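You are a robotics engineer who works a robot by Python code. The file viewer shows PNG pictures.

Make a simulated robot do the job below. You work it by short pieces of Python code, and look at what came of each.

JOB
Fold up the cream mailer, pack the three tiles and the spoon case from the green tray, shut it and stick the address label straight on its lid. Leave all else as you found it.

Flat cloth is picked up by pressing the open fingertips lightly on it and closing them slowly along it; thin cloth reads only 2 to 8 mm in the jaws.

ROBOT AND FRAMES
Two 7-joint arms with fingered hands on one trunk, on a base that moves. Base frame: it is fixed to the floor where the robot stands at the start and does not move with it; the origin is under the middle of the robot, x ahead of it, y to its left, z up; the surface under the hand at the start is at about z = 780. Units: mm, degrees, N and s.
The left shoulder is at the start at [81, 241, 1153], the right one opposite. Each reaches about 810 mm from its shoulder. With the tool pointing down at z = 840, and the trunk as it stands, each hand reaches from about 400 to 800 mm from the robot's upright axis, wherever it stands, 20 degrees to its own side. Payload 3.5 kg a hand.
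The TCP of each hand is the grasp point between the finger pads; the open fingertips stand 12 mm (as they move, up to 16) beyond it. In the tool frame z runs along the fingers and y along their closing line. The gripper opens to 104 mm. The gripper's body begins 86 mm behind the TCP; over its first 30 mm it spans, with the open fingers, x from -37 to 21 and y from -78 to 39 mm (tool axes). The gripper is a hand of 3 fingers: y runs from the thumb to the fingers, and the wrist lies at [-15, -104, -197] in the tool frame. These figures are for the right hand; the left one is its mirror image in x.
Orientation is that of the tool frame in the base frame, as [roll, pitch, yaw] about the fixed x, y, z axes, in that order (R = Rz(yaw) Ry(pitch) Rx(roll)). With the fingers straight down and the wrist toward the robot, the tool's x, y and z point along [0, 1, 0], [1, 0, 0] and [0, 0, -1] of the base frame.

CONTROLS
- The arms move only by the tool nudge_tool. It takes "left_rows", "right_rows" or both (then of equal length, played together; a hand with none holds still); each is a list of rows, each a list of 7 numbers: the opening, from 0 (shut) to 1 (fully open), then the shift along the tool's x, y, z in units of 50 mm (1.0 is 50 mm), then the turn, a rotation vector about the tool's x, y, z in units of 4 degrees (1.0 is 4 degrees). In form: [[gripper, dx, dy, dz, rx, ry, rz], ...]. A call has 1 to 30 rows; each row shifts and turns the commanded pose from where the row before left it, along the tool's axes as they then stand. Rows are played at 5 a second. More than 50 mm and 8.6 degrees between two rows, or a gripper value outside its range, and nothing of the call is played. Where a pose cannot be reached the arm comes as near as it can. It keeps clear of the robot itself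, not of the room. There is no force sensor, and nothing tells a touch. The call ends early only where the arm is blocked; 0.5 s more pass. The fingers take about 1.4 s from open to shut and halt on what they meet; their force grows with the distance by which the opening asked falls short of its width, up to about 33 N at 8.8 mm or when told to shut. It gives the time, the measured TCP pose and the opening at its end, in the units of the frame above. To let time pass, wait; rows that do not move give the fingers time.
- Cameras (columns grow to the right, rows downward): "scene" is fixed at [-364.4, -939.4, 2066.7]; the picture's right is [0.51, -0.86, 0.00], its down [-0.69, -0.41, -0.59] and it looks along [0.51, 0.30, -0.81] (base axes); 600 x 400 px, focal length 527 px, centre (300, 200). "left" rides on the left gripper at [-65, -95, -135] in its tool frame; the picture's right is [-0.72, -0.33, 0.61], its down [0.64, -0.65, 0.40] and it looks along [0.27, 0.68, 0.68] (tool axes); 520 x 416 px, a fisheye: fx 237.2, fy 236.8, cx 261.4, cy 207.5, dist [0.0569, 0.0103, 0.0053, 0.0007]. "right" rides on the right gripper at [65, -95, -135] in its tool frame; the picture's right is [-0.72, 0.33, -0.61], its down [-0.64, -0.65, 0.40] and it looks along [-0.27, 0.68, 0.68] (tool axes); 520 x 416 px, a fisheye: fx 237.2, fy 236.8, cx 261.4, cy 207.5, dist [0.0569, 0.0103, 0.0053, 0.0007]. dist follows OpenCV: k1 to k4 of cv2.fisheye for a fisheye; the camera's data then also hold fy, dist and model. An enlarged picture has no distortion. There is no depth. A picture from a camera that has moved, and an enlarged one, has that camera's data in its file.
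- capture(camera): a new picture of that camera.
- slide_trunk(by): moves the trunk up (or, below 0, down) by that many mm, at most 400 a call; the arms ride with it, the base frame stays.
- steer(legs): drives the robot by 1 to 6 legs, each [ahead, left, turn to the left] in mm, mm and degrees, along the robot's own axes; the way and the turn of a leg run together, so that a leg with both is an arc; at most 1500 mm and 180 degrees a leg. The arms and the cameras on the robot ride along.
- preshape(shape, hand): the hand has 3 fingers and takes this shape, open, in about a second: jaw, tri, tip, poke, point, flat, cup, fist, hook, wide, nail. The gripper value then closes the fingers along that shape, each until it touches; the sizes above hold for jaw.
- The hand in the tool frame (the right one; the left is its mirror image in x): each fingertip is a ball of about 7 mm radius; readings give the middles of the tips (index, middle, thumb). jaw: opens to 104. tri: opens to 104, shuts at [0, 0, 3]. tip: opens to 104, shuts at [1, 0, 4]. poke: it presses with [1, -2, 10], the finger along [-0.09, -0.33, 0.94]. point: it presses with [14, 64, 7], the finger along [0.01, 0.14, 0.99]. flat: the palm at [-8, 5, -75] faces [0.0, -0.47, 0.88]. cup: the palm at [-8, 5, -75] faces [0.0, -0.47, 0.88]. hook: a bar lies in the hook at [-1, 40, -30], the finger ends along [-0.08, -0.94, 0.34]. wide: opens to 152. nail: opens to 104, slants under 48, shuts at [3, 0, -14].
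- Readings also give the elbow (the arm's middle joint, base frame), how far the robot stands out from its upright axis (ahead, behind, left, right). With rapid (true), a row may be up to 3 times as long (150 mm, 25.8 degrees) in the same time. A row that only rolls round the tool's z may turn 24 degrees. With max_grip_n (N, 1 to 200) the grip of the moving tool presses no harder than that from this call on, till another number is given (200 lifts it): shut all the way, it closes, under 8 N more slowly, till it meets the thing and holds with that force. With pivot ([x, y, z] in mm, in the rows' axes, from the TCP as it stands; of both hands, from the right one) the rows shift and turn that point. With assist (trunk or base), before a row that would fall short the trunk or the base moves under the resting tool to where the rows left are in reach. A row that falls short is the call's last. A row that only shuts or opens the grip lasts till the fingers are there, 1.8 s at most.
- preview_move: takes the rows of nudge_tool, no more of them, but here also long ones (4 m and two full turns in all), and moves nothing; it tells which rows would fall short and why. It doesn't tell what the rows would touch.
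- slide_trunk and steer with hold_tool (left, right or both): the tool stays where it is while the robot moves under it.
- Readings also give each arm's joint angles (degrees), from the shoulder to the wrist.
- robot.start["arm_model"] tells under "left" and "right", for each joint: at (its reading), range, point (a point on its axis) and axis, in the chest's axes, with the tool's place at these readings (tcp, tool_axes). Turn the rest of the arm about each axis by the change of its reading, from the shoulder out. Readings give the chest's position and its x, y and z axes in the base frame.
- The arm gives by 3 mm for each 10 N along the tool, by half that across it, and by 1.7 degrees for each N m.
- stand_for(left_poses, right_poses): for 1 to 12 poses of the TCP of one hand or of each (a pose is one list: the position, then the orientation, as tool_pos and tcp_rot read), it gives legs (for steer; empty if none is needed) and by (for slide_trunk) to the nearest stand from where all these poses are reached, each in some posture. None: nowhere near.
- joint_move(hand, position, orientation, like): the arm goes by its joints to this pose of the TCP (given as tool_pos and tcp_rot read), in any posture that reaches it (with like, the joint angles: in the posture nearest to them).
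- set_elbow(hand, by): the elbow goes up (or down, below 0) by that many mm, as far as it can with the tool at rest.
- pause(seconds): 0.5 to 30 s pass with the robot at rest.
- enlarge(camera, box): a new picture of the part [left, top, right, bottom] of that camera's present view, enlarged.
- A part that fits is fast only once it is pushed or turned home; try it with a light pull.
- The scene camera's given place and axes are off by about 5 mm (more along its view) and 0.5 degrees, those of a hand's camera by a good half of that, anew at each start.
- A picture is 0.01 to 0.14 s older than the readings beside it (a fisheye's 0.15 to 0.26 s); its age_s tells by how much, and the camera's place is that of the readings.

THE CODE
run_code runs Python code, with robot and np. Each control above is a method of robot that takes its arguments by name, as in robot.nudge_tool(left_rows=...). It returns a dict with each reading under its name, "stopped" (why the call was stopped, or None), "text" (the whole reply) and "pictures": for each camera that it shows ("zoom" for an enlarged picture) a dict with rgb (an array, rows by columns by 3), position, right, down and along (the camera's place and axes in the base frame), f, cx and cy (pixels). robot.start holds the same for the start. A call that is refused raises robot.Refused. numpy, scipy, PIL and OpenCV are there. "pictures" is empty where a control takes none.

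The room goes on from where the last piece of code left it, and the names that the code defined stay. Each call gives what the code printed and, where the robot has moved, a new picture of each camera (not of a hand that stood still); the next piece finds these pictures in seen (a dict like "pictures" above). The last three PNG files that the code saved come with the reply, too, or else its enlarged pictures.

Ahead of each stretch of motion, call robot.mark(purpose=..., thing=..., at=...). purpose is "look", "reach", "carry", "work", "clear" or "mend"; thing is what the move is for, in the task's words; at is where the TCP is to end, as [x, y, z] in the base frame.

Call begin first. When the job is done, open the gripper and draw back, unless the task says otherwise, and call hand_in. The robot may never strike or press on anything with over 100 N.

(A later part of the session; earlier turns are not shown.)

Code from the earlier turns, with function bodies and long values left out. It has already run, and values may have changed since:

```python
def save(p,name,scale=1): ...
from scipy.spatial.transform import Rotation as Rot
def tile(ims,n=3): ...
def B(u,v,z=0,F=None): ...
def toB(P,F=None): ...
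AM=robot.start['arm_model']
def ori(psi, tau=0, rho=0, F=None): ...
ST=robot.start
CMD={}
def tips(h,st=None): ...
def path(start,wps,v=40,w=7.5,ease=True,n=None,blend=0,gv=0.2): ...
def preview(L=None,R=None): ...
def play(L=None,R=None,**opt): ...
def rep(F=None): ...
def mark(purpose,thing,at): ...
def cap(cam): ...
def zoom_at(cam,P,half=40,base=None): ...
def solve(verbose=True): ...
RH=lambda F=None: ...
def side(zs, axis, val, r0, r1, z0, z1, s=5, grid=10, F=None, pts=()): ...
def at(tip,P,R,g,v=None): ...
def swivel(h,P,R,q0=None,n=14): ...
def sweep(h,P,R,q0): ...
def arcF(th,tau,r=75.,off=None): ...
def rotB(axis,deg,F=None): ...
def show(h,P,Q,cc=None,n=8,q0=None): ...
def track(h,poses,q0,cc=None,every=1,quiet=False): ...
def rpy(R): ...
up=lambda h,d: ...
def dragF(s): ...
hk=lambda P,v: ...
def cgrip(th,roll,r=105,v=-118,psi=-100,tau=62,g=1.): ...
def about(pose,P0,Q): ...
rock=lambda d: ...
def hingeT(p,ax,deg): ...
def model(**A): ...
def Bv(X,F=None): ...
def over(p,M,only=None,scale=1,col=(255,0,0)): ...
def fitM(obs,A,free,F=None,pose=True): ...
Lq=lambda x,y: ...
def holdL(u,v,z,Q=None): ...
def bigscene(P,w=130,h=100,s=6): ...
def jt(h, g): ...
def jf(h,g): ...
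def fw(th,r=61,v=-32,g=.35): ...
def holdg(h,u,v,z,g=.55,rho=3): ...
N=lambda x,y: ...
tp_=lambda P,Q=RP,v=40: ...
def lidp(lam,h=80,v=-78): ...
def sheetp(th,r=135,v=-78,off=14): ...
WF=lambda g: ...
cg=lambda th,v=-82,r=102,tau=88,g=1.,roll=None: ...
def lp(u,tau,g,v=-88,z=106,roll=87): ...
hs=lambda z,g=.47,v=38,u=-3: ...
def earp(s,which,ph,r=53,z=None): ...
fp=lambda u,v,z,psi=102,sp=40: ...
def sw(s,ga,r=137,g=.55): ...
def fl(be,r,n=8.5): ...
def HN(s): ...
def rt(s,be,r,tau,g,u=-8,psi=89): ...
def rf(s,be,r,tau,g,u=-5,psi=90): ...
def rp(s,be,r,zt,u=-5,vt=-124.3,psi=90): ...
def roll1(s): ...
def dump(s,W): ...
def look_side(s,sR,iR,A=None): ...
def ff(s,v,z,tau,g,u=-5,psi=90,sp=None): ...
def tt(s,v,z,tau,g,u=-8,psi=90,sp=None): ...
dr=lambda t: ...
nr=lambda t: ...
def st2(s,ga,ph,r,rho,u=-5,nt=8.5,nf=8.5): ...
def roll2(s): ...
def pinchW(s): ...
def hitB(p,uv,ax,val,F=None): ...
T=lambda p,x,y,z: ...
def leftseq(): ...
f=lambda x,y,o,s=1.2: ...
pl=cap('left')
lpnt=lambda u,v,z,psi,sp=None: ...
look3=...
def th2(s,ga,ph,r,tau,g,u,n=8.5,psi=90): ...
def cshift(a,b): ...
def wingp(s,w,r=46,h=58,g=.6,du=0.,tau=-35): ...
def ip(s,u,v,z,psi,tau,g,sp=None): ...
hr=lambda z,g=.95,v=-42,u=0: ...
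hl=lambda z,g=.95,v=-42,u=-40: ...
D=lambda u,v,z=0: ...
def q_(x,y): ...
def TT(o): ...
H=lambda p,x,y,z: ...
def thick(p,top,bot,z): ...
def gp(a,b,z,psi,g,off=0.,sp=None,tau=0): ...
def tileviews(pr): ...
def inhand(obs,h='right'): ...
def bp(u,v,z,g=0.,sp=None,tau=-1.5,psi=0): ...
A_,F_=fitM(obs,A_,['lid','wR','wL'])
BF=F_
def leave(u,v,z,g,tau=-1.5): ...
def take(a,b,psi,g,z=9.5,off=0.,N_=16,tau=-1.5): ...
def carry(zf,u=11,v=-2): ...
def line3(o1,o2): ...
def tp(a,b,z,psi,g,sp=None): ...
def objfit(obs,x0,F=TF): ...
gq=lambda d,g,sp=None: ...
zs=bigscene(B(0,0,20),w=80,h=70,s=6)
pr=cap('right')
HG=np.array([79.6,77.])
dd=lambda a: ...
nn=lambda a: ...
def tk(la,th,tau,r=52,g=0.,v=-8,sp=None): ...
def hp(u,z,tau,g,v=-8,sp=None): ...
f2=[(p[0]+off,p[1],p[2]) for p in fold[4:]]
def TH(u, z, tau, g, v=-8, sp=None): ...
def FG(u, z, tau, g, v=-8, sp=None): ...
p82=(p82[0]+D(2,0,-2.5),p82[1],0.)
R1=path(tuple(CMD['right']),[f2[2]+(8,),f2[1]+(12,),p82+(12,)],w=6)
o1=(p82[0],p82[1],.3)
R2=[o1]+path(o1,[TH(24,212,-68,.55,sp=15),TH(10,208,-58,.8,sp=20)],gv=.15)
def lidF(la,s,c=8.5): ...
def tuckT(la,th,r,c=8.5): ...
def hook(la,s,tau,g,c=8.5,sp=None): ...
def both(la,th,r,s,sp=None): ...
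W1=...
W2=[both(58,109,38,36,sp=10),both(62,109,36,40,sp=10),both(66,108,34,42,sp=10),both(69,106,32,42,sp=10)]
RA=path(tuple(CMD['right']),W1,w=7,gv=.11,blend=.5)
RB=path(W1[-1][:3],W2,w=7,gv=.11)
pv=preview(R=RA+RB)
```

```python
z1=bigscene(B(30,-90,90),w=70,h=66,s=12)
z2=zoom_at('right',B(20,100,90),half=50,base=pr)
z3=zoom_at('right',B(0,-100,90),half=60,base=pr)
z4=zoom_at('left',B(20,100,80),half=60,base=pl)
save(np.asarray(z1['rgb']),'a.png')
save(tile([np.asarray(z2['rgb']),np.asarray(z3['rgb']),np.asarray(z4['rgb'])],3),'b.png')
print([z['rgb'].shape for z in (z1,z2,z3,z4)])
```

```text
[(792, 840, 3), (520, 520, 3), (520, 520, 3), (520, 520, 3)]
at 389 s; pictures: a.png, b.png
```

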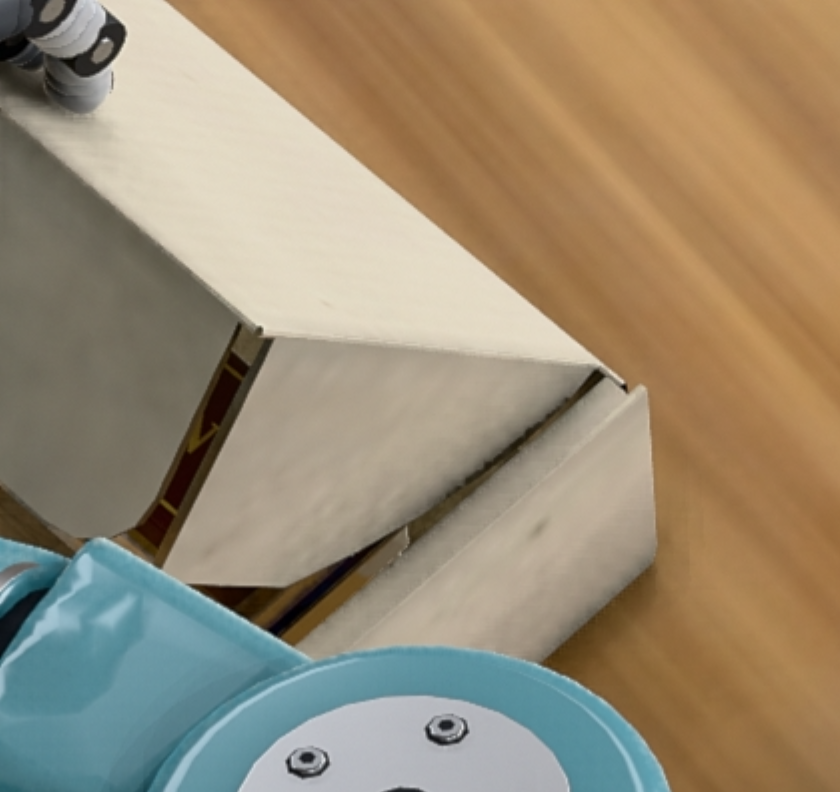

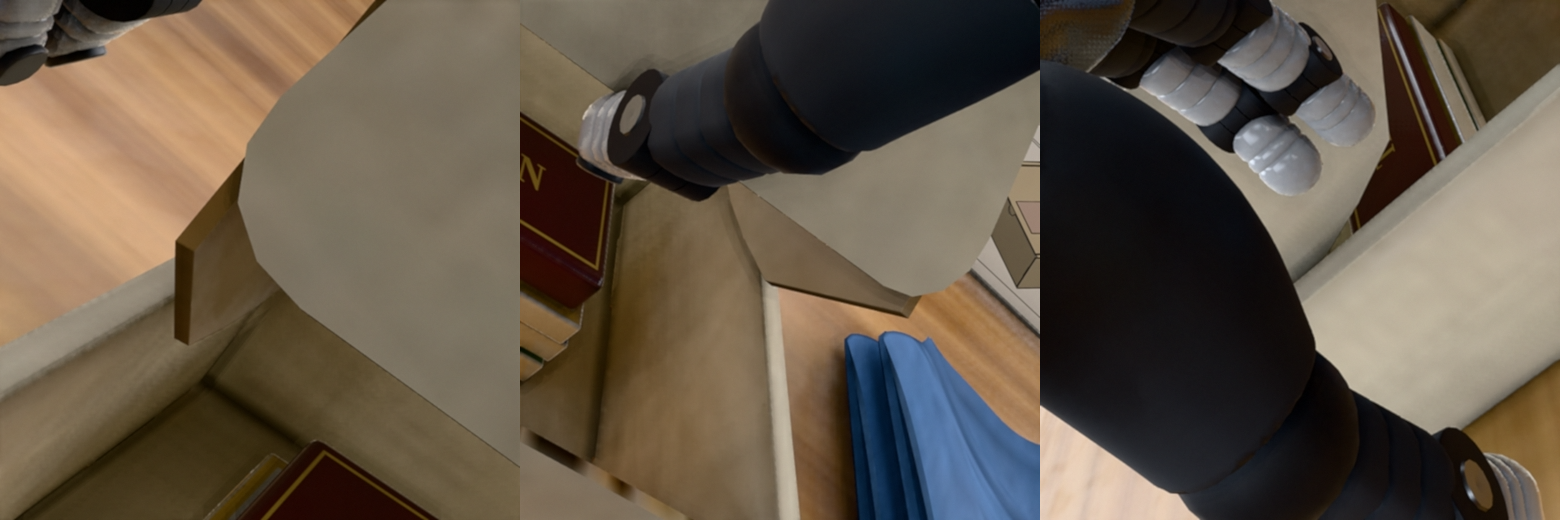

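```python
S=1.8
obs=[(zs,'lid',2,np.array([232,151.])),(zs,'lid',1,np.array([558,429.])),
     (pr,'lid',2,np.array([(1256-936)/S,197/S])),
     (z1,'wR',6,np.array([165,583.])),(z1,'wR',5,np.array([287,587.])),
     (z1,'sR',2,np.array([645,387.])),(z1,'sR',3,np.array([656,558.])),
     (z2,'wL',6,np.array([184,243.])),(z2,'wL',5,np.array([183,342.])),
     (z2,'tuck',5,np.array([252,255.])),(z2,'tuck',4,np.array([300,308.])),
     (pr,'sL',1,np.array([(1010-936)/S,446/S])),(pr,'sL',0,np.array([(992-936)/S,537/S])),
     (pr,'sR',1,np.array([(1442-936)/S,708/S]))]
A2,F2=fitM(obs,dict(A_,lid=42,tuck=90),['lid','tuck','tilt','wL','wR'])
BF0=dict(BF)
def overF(p,A,F,scale=1):
    global BF
    keep=BF;BF=F;im=over(p,model(**A),scale=scale);BF=keep;return im
save(overF(zs,A2,F2),'a.png');save(tile([overF(pl,A2,F2,1.8),overF(pr,A2,F2,1.8)],2),'b.png')
```

```text
pose [-4.8  1.2] -0.8 {'front': 91, 'back': 88, 'lid': 40.4, 'efR': 89, 'ebR': 89, 'sR': 90, 'iR': 180, 'efL': 90, 'ebL': 90, 'wL': 95.6, 'wR': 93.1, 'sL': 90, 'iL': 180, 'tuck': 111.8, 'tilt': 0.7} res [1.3 1.5 1.7 0.3 2.7 1.1 0.8 0.6 1.4 4.8 1.7 0.4 2.2 3.3]
at 389 s; pictures: a.png, b.png
```

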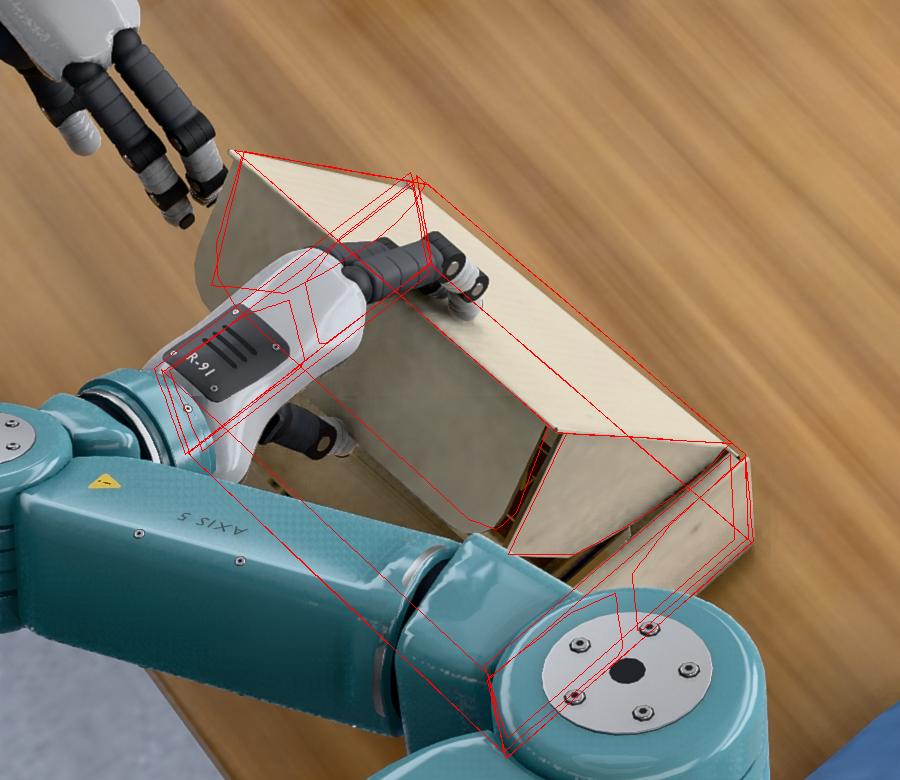

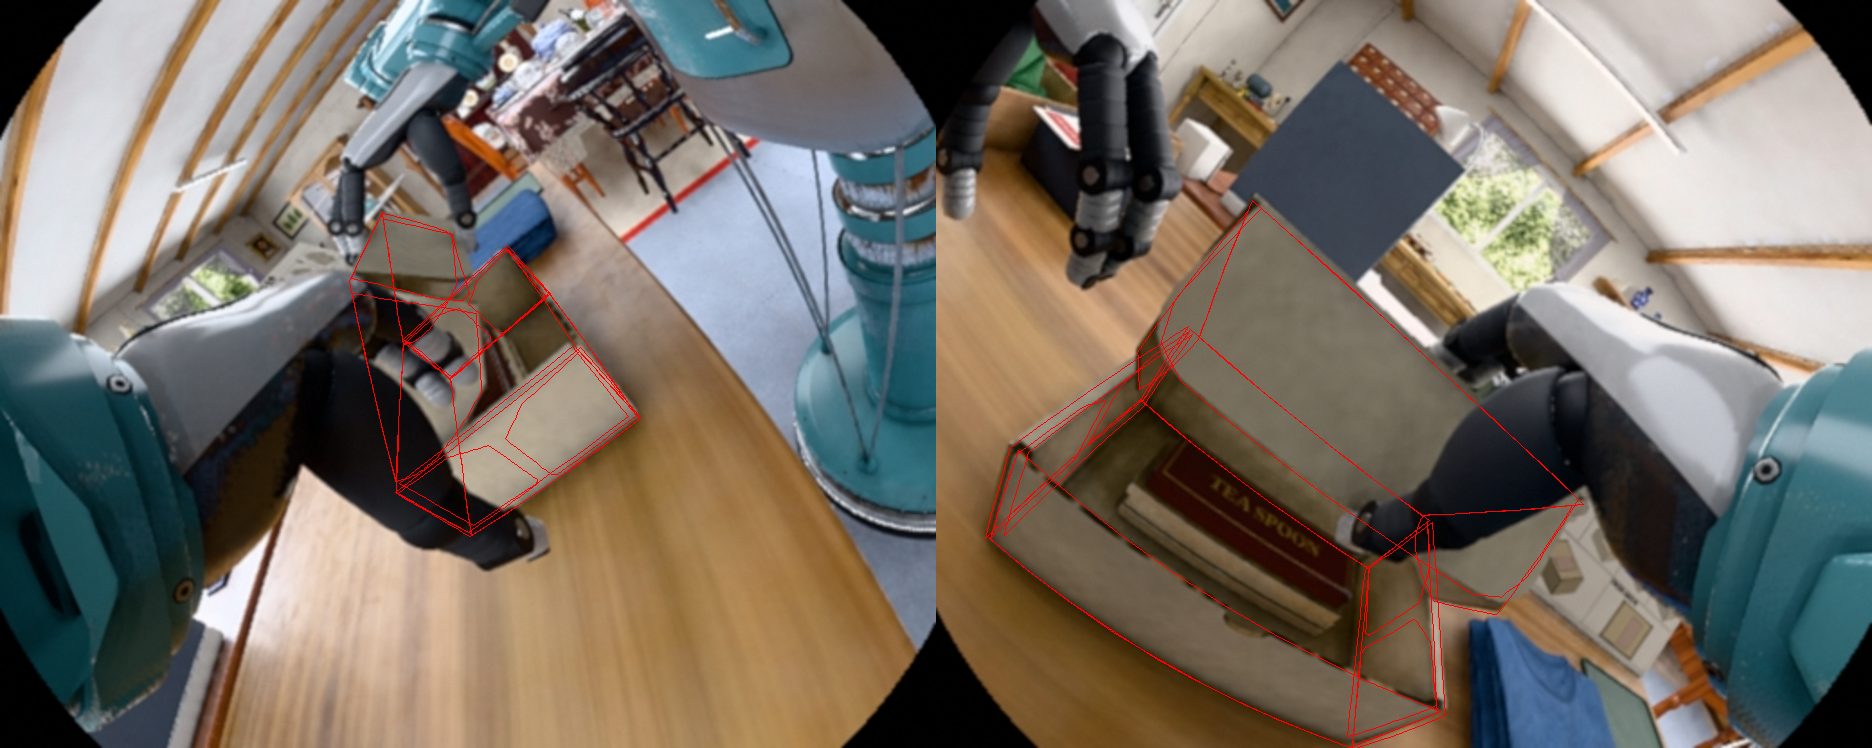

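```python
BF=F2
c0=CMD['right']
o1=(c0[0]+D(-1,0,5),c0[1],.86)
Wm=[hook(43,22,-20,.9,sp=14),hook(41,18,-7,.9,sp=16),hook(30,14,-6,.9,sp=18),FG(30,222,-6,.86,sp=20),FG(26,226,-6,.47,sp=20)]
Rm=[o1]+path(o1,Wm,w=7,gv=.14,blend=.4)
for p in Rm: print(toB(p[0]).round(0),round(p[2],2),Rot.from_matrix(ori(0,0).T@p[1]).as_rotvec(degrees=True).round(0)[0],toB(p[0]+p[1]@jt('right',p[2])).round(0),toB(p[0]+p[1]@jf('right',p[2])).round(0))
pv=preview(R=Rm)
if 'every row' in pv['text']:
    mark('mend','mailer lid',Rm[-1][0])
    r=play(R=Rm)
    rep()
    A_.update(lid=31,tuck=77,wL=96,wR=94)
    look3((0,0,110))
```

```text
[-34.  -7. 150.] 0.86 -26.0 [-80.  -8. 125.] [ 14.  -9. 169.]
[-39.  -7. 153.] 0.87 -25.0 [-86.  -7. 129.] [ 10.  -9. 171.]
[-48.  -6. 159.] 0.89 -21.0 [-98.  -6. 137.] [  2.  -8. 174.]
[-53.  -6. 167.] 0.9 -16.0 [-104.   -6.  150.] [ -0.  -8. 178.]
[-53.  -6. 176.] 0.9 -9.0 [-106.   -6.  165.] [  0.  -8. 181.]
[-45.  -6. 186.] 0.9 -7.0 [-99.  -6. 178.] [  9.  -8. 189.]
[-33.  -6. 199.] 0.9 -6.0 [-87.  -6. 191.] [ 20.  -8. 201.]
[-24.  -6. 215.] 0.87 -6.0 [-76.  -5. 207.] [ 28.  -8. 217.]
[-18.  -6. 222.] 0.77 -6.0 [-65.  -6. 214.] [ 29.  -8. 223.]
[-12.  -6. 224.] 0.64 -6.0 [-53.  -6. 217.] [ 28.  -8. 224.]
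[ -8.  -6. 226.] 0.53 -6.0 [-43.  -6. 219.] [ 27.  -8. 225.]
[ -6.  -6. 226.] 0.47 -6.0 [-37.  -6. 220.] [ 26.  -8. 226.]
preview: every row is in reach
right fingertips at the last pose, as now bent (base frame): [[254.0, -378.0, 1008.0], [251.0, -394.0, 1009.0], [177.0, -366.0, 1000.0]]
Traceback (most recent call last):
  File "code166", line 11, in <module>
    rep()
    ~~~^^
  File "code9", line 66, in rep
    p,R=meas(h)
        ~~~~^^^
  File "code9", line 7, in meas
    st=st or ST; return np.array(st[h+'_tool_pos'],float),Rm(st[h+'_tcp_rot'])
                                                          ~~^^^^^^^^^^^^^^^^^^
TypeError: 'list' object is not callable
at 392 s; pictures: scene, right
```

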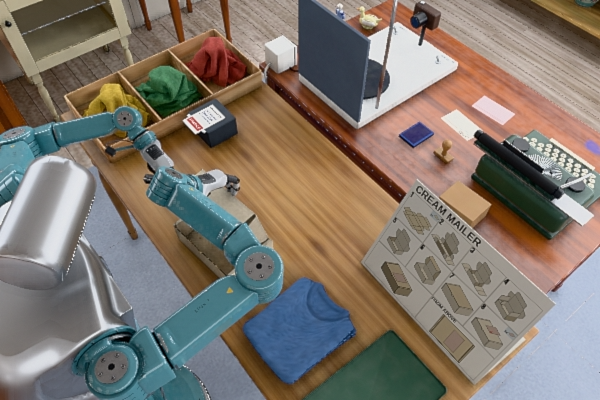

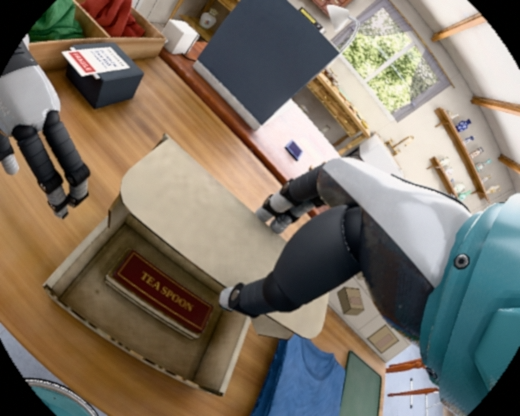

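```python
Rm=lambda e: Rot.from_euler('xyz',e,degrees=True).as_matrix()
import types
used=set()
for n_,fn in list(globals().items()):
    if isinstance(fn,types.FunctionType):
        def names(co):
            s=set(co.co_names)
            for c in co.co_consts:
                if isinstance(c,types.CodeType): s|=names(c)
            return s
        hit_=names(fn.__code__)&{'S','obs','z1','z2','z3','z4','c0','o1','W1','W2','RA','RB','R1','R2','Rf','off','tgt','f2','s0','Wm','TH','FG','hook','both','fold','A2','F2'}
        if hit_: print(n_,hit_)
rep()
A_.update(lid=31,tuck=77,wL=96,wR=94)
look3((0,0,110))
```

```text
dragpose {'c0'}
dragF {'W1'}
arcF {'TH'}
cshift {'c0'}
q_ {'S'}
hook {'FG'}
both {'FG'}
left tcpB [-26.1 187.8 116.8] err [0.4 0.  1.5] 0.1deg w 72.8 q [30, 66, -23, 107, 116, -66, -65]
   tips [[-31.8, 144.0, 126.5], [-15.0, 146.1, 125.8], [-26.7, 229.3, 100.0]] tool [[-6.6, 44.6, 4.2], [10.2, 42.7, 4.4], [0.2, -44.6, 3.2]]
right tcpB [ -5.8  -4.6 228.1] err [-0.1  0.9  1.6] 0.4deg w 76.5 q [101, 5, -83, 108, 50, -99, 91]
   tips [[38.0, 1.6, 226.5], [36.9, -15.4, 228.4], [-41.0, -3.9, 220.1]] tool [[6.4, 43.4, 6.1], [-10.6, 42.5, 4.2], [0.6, -35.9, 4.3]]
at 392 s; pictures: a.png, b.png
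```

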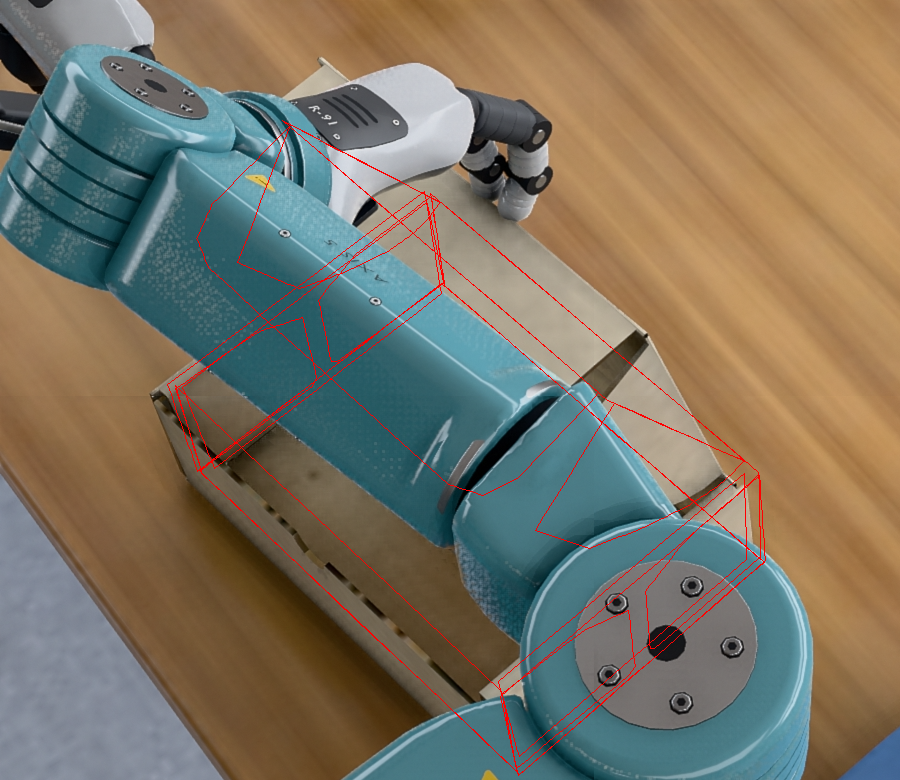

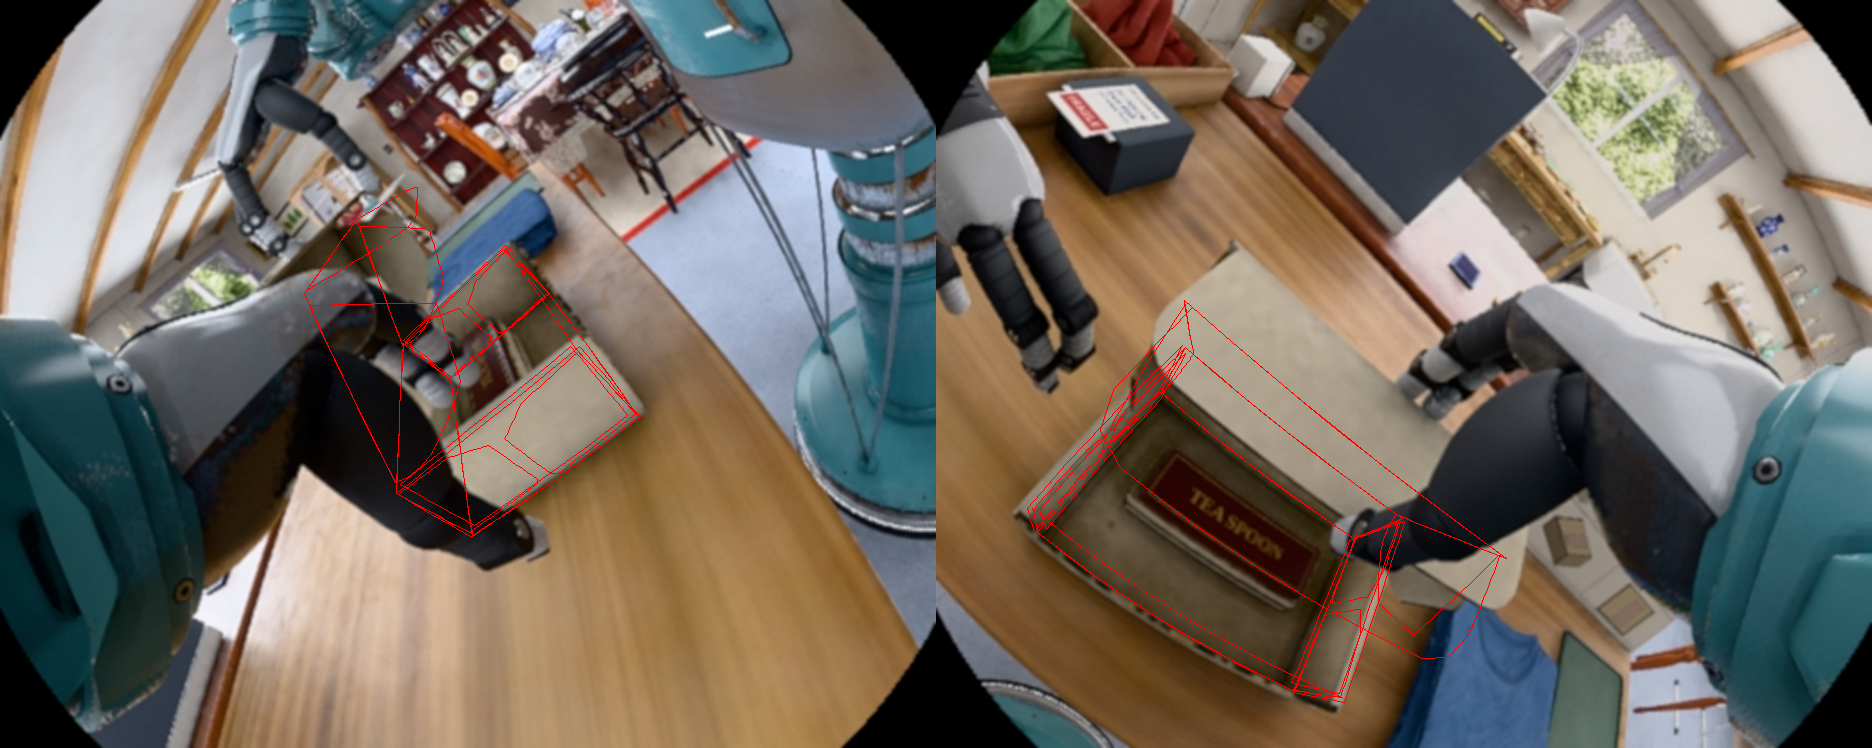

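```python
sc=1.8
obs=[(zs,'lid',2,np.array([321,58.])),(zs,'lid',1,np.array([648,331.])),
     (pr,'lid',2,np.array([(1235-936)/sc,240/sc])),
     (zs,'sR',2,np.array([746,477.])),
     (zs,'sL',1,np.array([151,394.])),(zs,'sL',0,np.array([182,476.])),
     (pr,'sL',1,np.array([(1013-936)/sc,516/sc])),(pr,'sR',1,np.array([(1338-936)/sc,710/sc])),
     (pl,'sL',0,np.array([643/sc,414/sc])),
     (pr,'tuck',5,np.array([(1153-936)/sc,337/sc])),(pr,'tuck',4,np.array([(1168-936)/sc,382/sc]))]
A2,F2=fitM(obs,dict(A_,lid=15,tuck=80),['lid','tuck'])
save(overF(zs,A2,F2),'a.png');save(tile([overF(pl,A2,F2,1.8),overF(pr,A2,F2,1.8)],2),'b.png')
print([toB(t,F2).round(1) for t in tips('right')])
```

```text
pose [-6.3  3.9] 0.3 {'front': 91, 'back': 88, 'lid': 16.1, 'efR': 89, 'ebR': 89, 'sR': 90, 'iR': 180, 'efL': 90, 'ebL': 90, 'wL': 96, 'wR': 94, 'sL': 90, 'iL': 180, 'tuck': 78.2} res [0.7 1.6 3.7 1.  2.2 0.3 1.  1.1 4.5 1.5 1.8]
[array([ 44.3,  -2.5, 226.5]), array([ 43.1, -19.5, 228.4]), array([-34.8,  -7.6, 220.1])]
at 392 s; pictures: a.png, b.png
```

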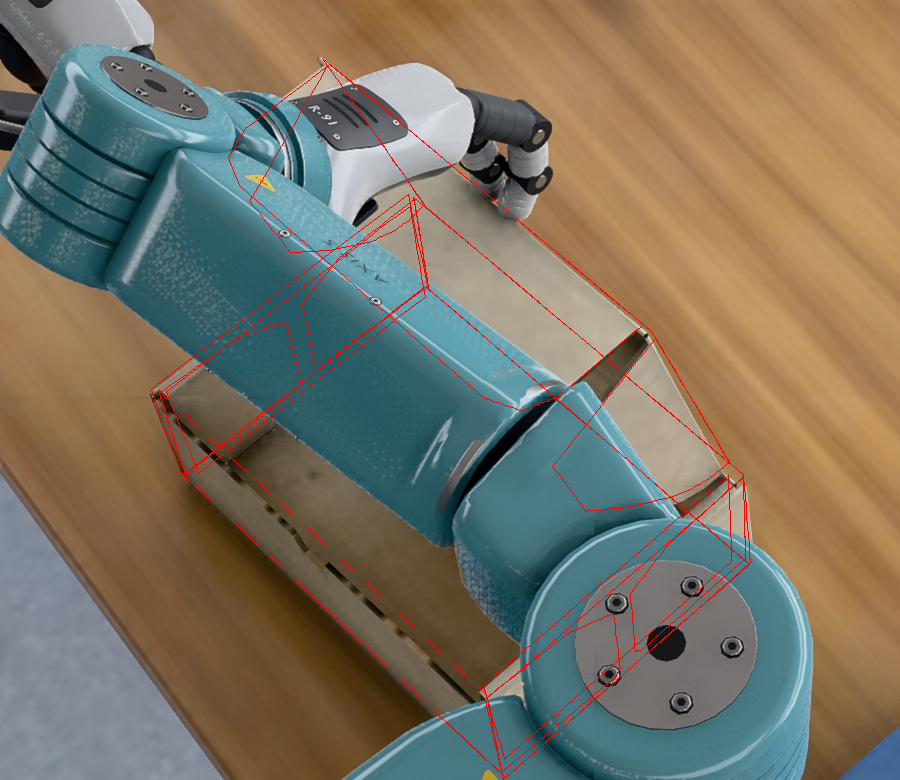

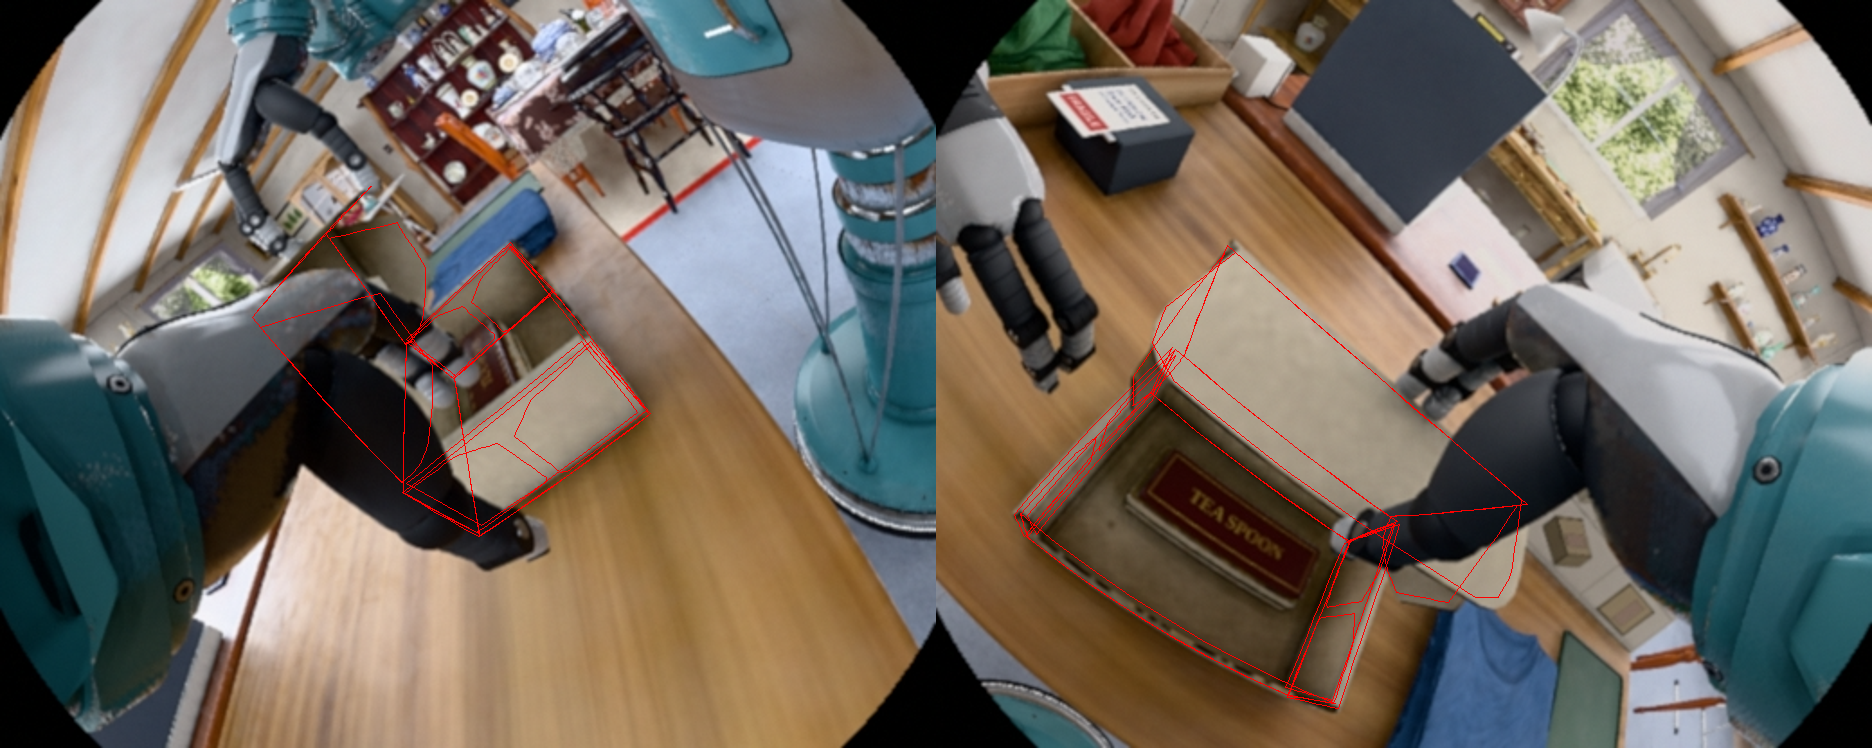

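```python
BF=F2; A_=dict(A2)
cc_=CMD['right']
o1=(cc_[0],cc_[1],.8)
Rn=[o1]+path(o1,[TH(-38,243,-2,.78,sp=14),TH(-2,244,2,.47,sp=16)],w=6,gv=.14,blend=.4)
def dump(X):
    for p in X: print(toB(p[0]).round(0),round(p[2],2),Rot.from_matrix(ori(0,0).T@p[1]).as_rotvec(degrees=True).round(0)[0],toB(p[0]+p[1]@jt('right',p[2])).round(0),toB(p[0]+p[1]@jf('right',p[2])).round(0))
dump(Rn)
pv=preview(R=Rn)
if 'every row' in pv['text']:
    mark('mend','mailer tuck flap',Rn[-1][0])
    r=play(R=Rn)
    rep()
    look3((0,0,110))
```

```text
[  1.  -9. 226.] 0.8 -6.0 [-48.  -9. 219.] [ 49. -12. 228.]
[  3.  -9. 231.] 0.8 -5.0 [-46.  -9. 225.] [ 51. -12. 232.]
[  7.  -8. 240.] 0.79 -3.0 [-41.  -8. 235.] [ 55. -11. 239.]
[ 13.  -8. 247.] 0.74 -1.0 [-33.  -8. 243.] [ 58. -11. 244.]
[ 20.  -8. 246.] 0.62 0.0 [-19.  -8. 244.] [ 60. -10. 243.]
[ 27.  -8. 246.] 0.52 1.0 [ -8.  -8. 244.] [ 61. -10. 241.]
[ 30.  -8. 246.] 0.47 2.0 [ -2.  -8. 244.] [ 62. -10. 241.]
preview: every row is in reach
right fingertips at the last pose, as now bent (base frame): [[281.0, -383.0, 1020.0], [277.0, -399.0, 1022.0], [203.0, -369.0, 1025.0]]
left tcpB [-18.9 184.  116.7] err [ 0.2 -0.   1.4] 0.1deg w 72.8 q [30, 66, -23, 107, 116, -66, -65]
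   tips [[-24.9, 140.2, 126.4], [-8.1, 142.2, 125.7], [-19.3, 225.5, 99.9]] tool [[-6.6, 44.6, 4.2], [10.2, 42.7, 4.4], [0.2, -44.6, 3.2]]
right tcpB [ 29.7  -6.6 246.7] err [-0.5  1.4  0.9] 0.2deg w 48.0 q [102, 2, -78, 94, 58, -96, 79]
   tips [[58.4, -0.3, 242.1], [62.3, -16.6, 241.6], [-1.4, -6.7, 244.5]] tool [[6.2, 28.8, 3.6], [-10.1, 32.7, 4.0], [0.0, -31.1, 3.2]]
at 394 s; pictures: scene, right, a.png, b.png
```

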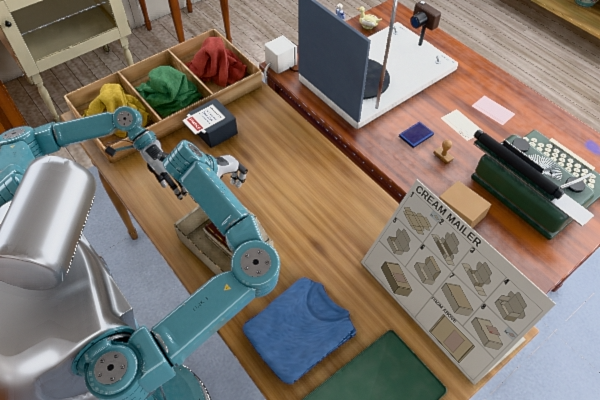

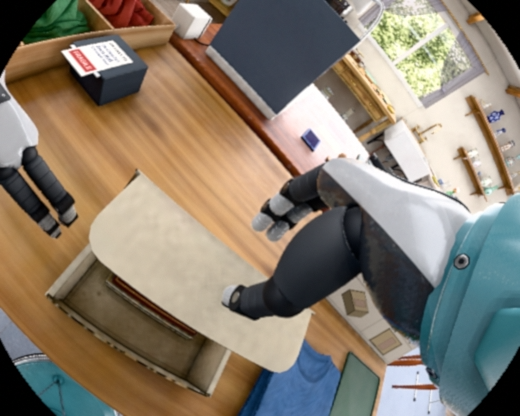

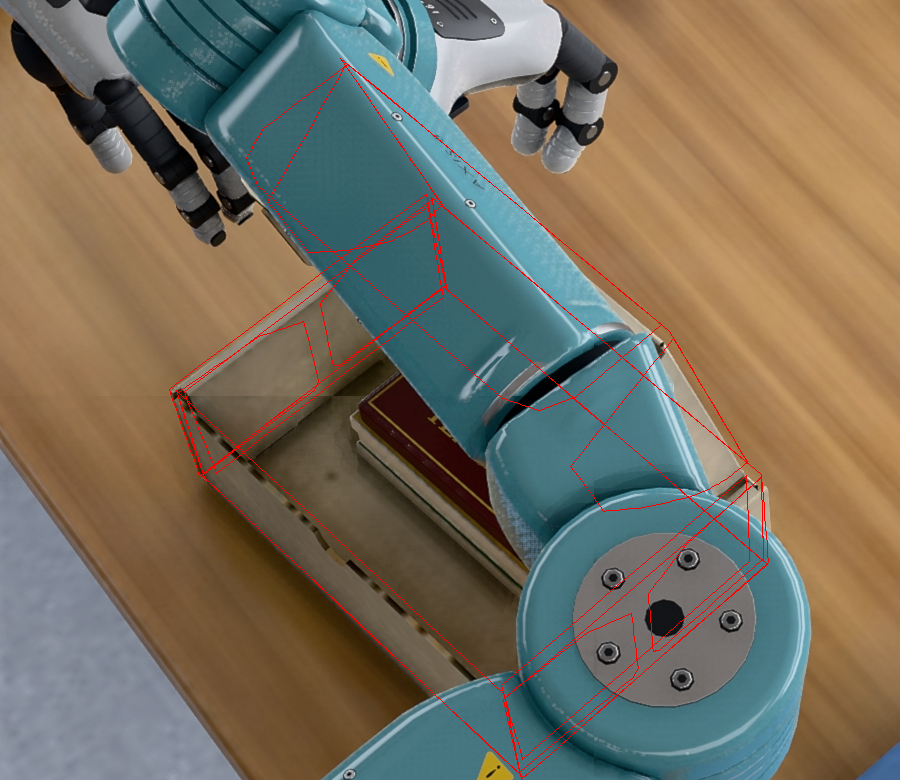

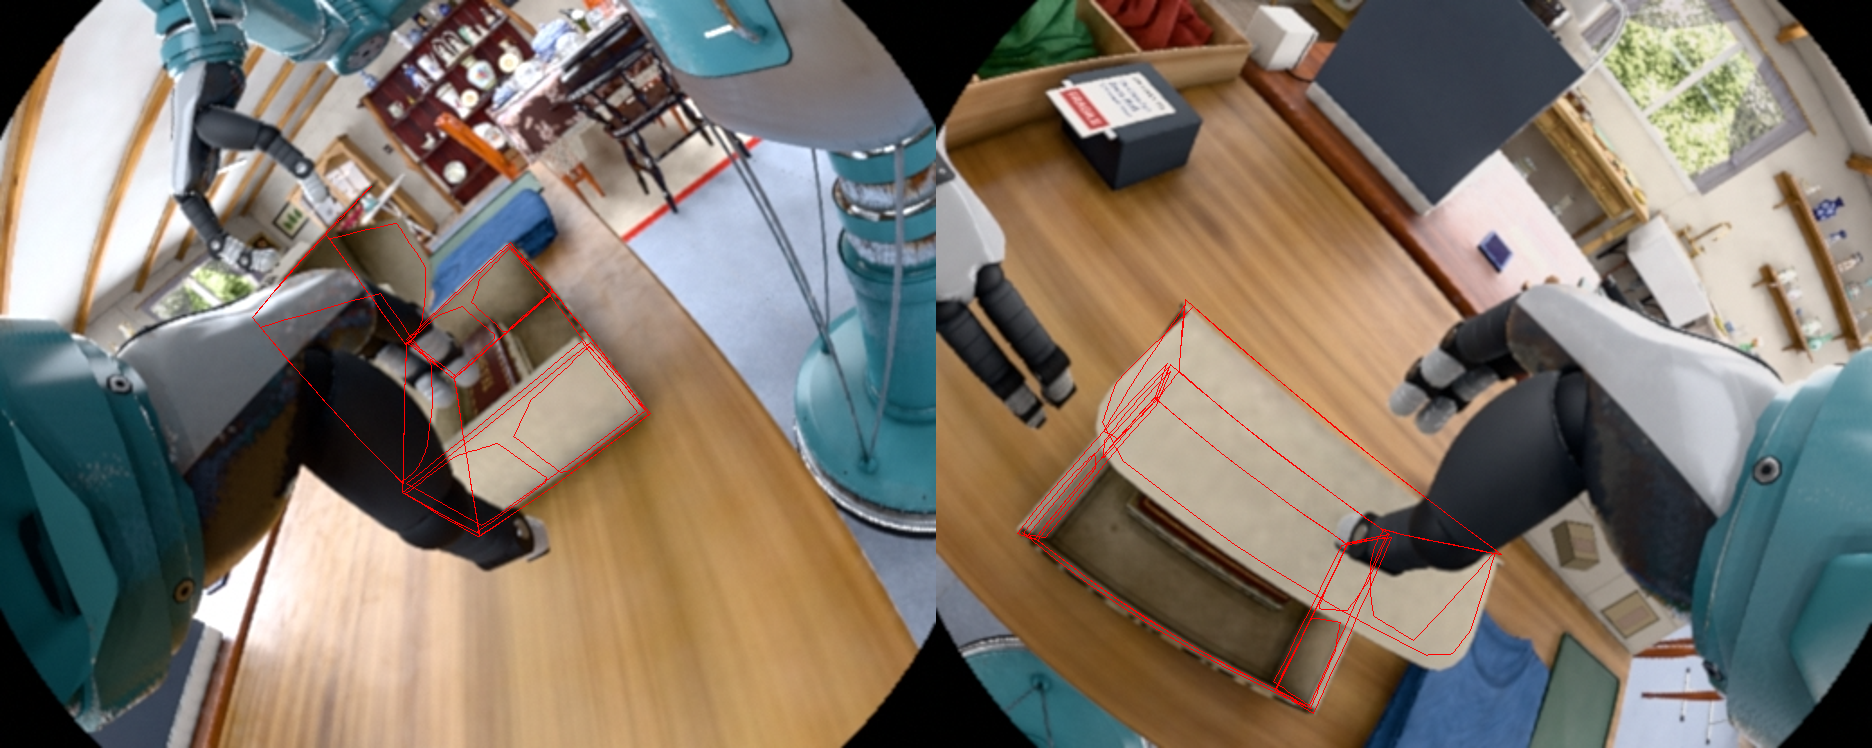

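```python
def tp(la,th,r,tau,c=6.,g=.47,sp=None):
    T_=tuckT(la,th,r,c); return TH(T_[0],T_[1],tau,g,sp=sp)
WA=[tp(16,77,47,2,c=8.5,sp=12),tp(18,90,46,1,c=7,sp=10),tp(26,100,44,-2,sp=14),tp(40,106,42,-8,sp=16),tp(52,108,41,-16,sp=14)]
RA=path(tuple(CMD['right']),WA,w=6,blend=.5)
dump(RA)
for p in RA:
    F_=toB(p[0]+p[1]@jf('right',p[2]))[[0,2]]
pv=preview(R=RA)
if 'every row' in pv['text']:
    mark('work','mailer lid',RA[-1][0])
    r=play(R=RA)
    rep()
    A_.update(lid=54,tuck=108)
    look3((0,0,90))
```

```text
[ 28.  -8. 241.] 0.47 2.0 [ -4.  -8. 239.] [ 60. -11. 236.]
[ 25.  -8. 233.] 0.47 2.0 [ -7.  -8. 231.] [ 57. -11. 228.]
[ 22.  -8. 223.] 0.47 2.0 [-10.  -8. 221.] [ 54. -10. 218.]
[ 19.  -8. 214.] 0.47 1.0 [-13.  -8. 212.] [ 51. -10. 210.]
[ 13.  -8. 203.] 0.47 -1.0 [-19.  -8. 200.] [ 45. -10. 200.]
[  6.  -8. 192.] 0.47 -2.0 [-26.  -8. 188.] [ 38. -10. 190.]
[ -3.  -8. 181.] 0.47 -5.0 [-35.  -8. 175.] [ 29. -10. 180.]
[-11.  -8. 169.] 0.47 -8.0 [-43.  -8. 162.] [ 20. -10. 169.]
[-19.  -8. 158.] 0.47 -11.0 [-50.  -8. 149.] [ 13. -10. 160.]
[-24.  -8. 149.] 0.47 -14.0 [-55.  -8. 138.] [  7. -10. 153.]
[-27.  -8. 144.] 0.47 -16.0 [-57.  -8. 132.] [  4. -10. 149.]
preview: every row is in reach
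right fingertips at the last pose, as now bent (base frame): [[212.0, -366.0, 930.0], [211.0, -382.0, 931.0], [154.0, -358.0, 914.0]]
left tcpB [-19.  183.9 116.7] err [ 0.1 -0.2  1.4] 0.1deg w 72.8 q [30, 66, -23, 107, 116, -66, -65]
   tips [[-25.0, 140.1, 126.4], [-8.2, 142.1, 125.7], [-19.4, 225.4, 99.9]] tool [[-6.6, 44.6, 4.2], [10.2, 42.7, 4.4], [0.2, -44.6, 3.2]]
right tcpB [-30.2  -6.7 146. ] err [-2.9  1.3  2. ] 0.3deg w 48.7 q [93, 4, -98, 118, 30, -101, 105]
   tips [[1.3, -1.5, 150.8], [0.6, -17.6, 150.6], [-60.7, -6.0, 133.6]] tool [[5.3, 31.6, 4.0], [-10.8, 30.9, 3.9], [0.6, -32.7, 3.6]]
at 397 s; pictures: scene, right, a.png, b.png
```

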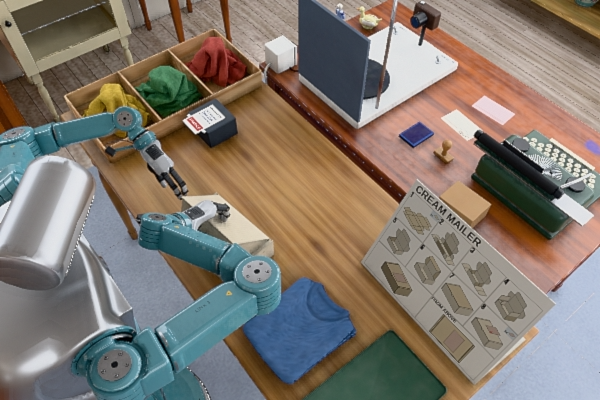

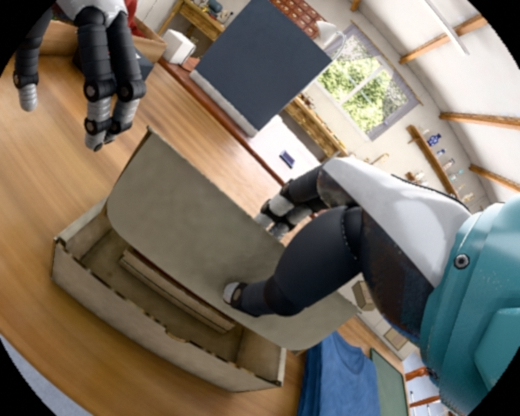

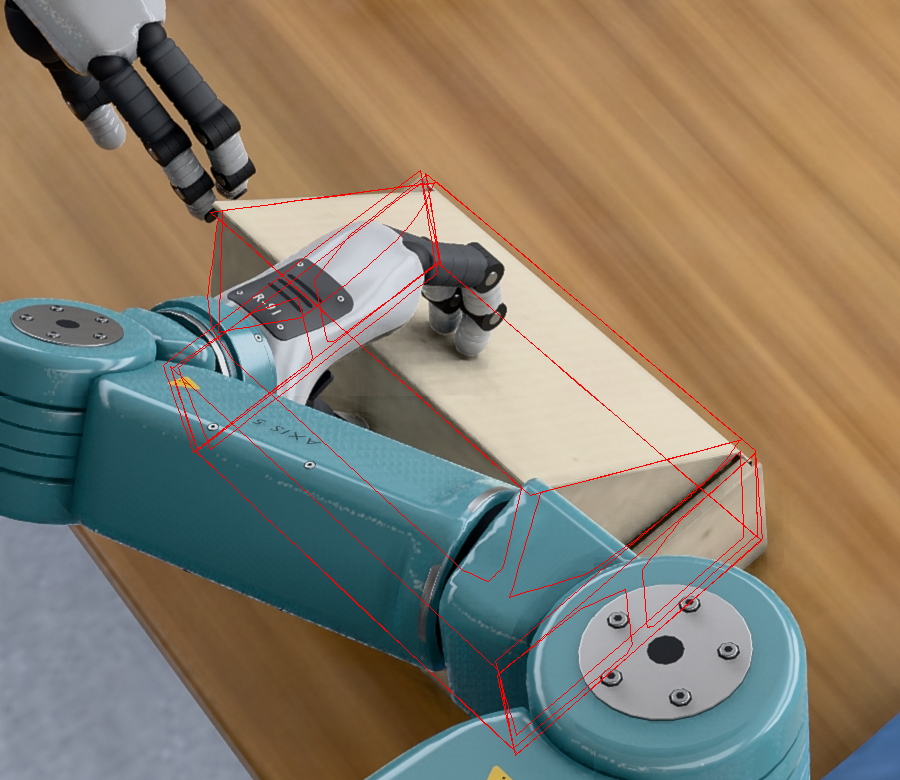

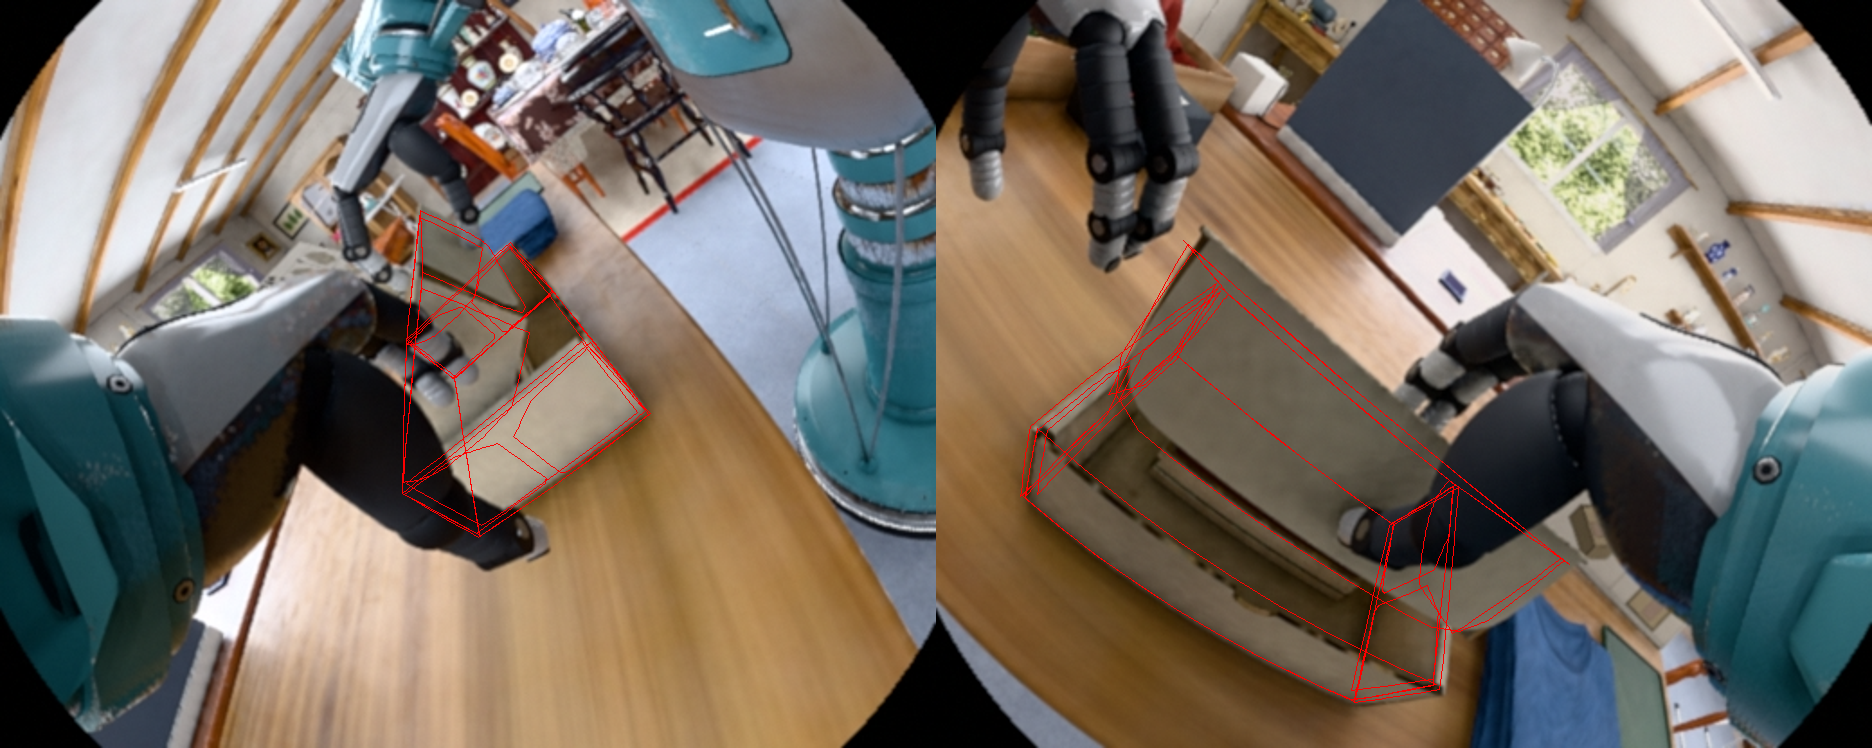

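```python
za=zoom_at('right',B(-55,90,100),half=55,base=pr)
zb=zoom_at('right',B(-60,-95,100),half=55,base=pr)
zc=zoom_at('left',B(-55,95,110),half=50,base=pl)
save(tile([over(z,model(**A_),only=['lid','tuck','front','sL','sR'],scale=1.2) for z in (za,zb,zc)],3),'a.png')
```

```text
at 397 s; pictures: a.png
```

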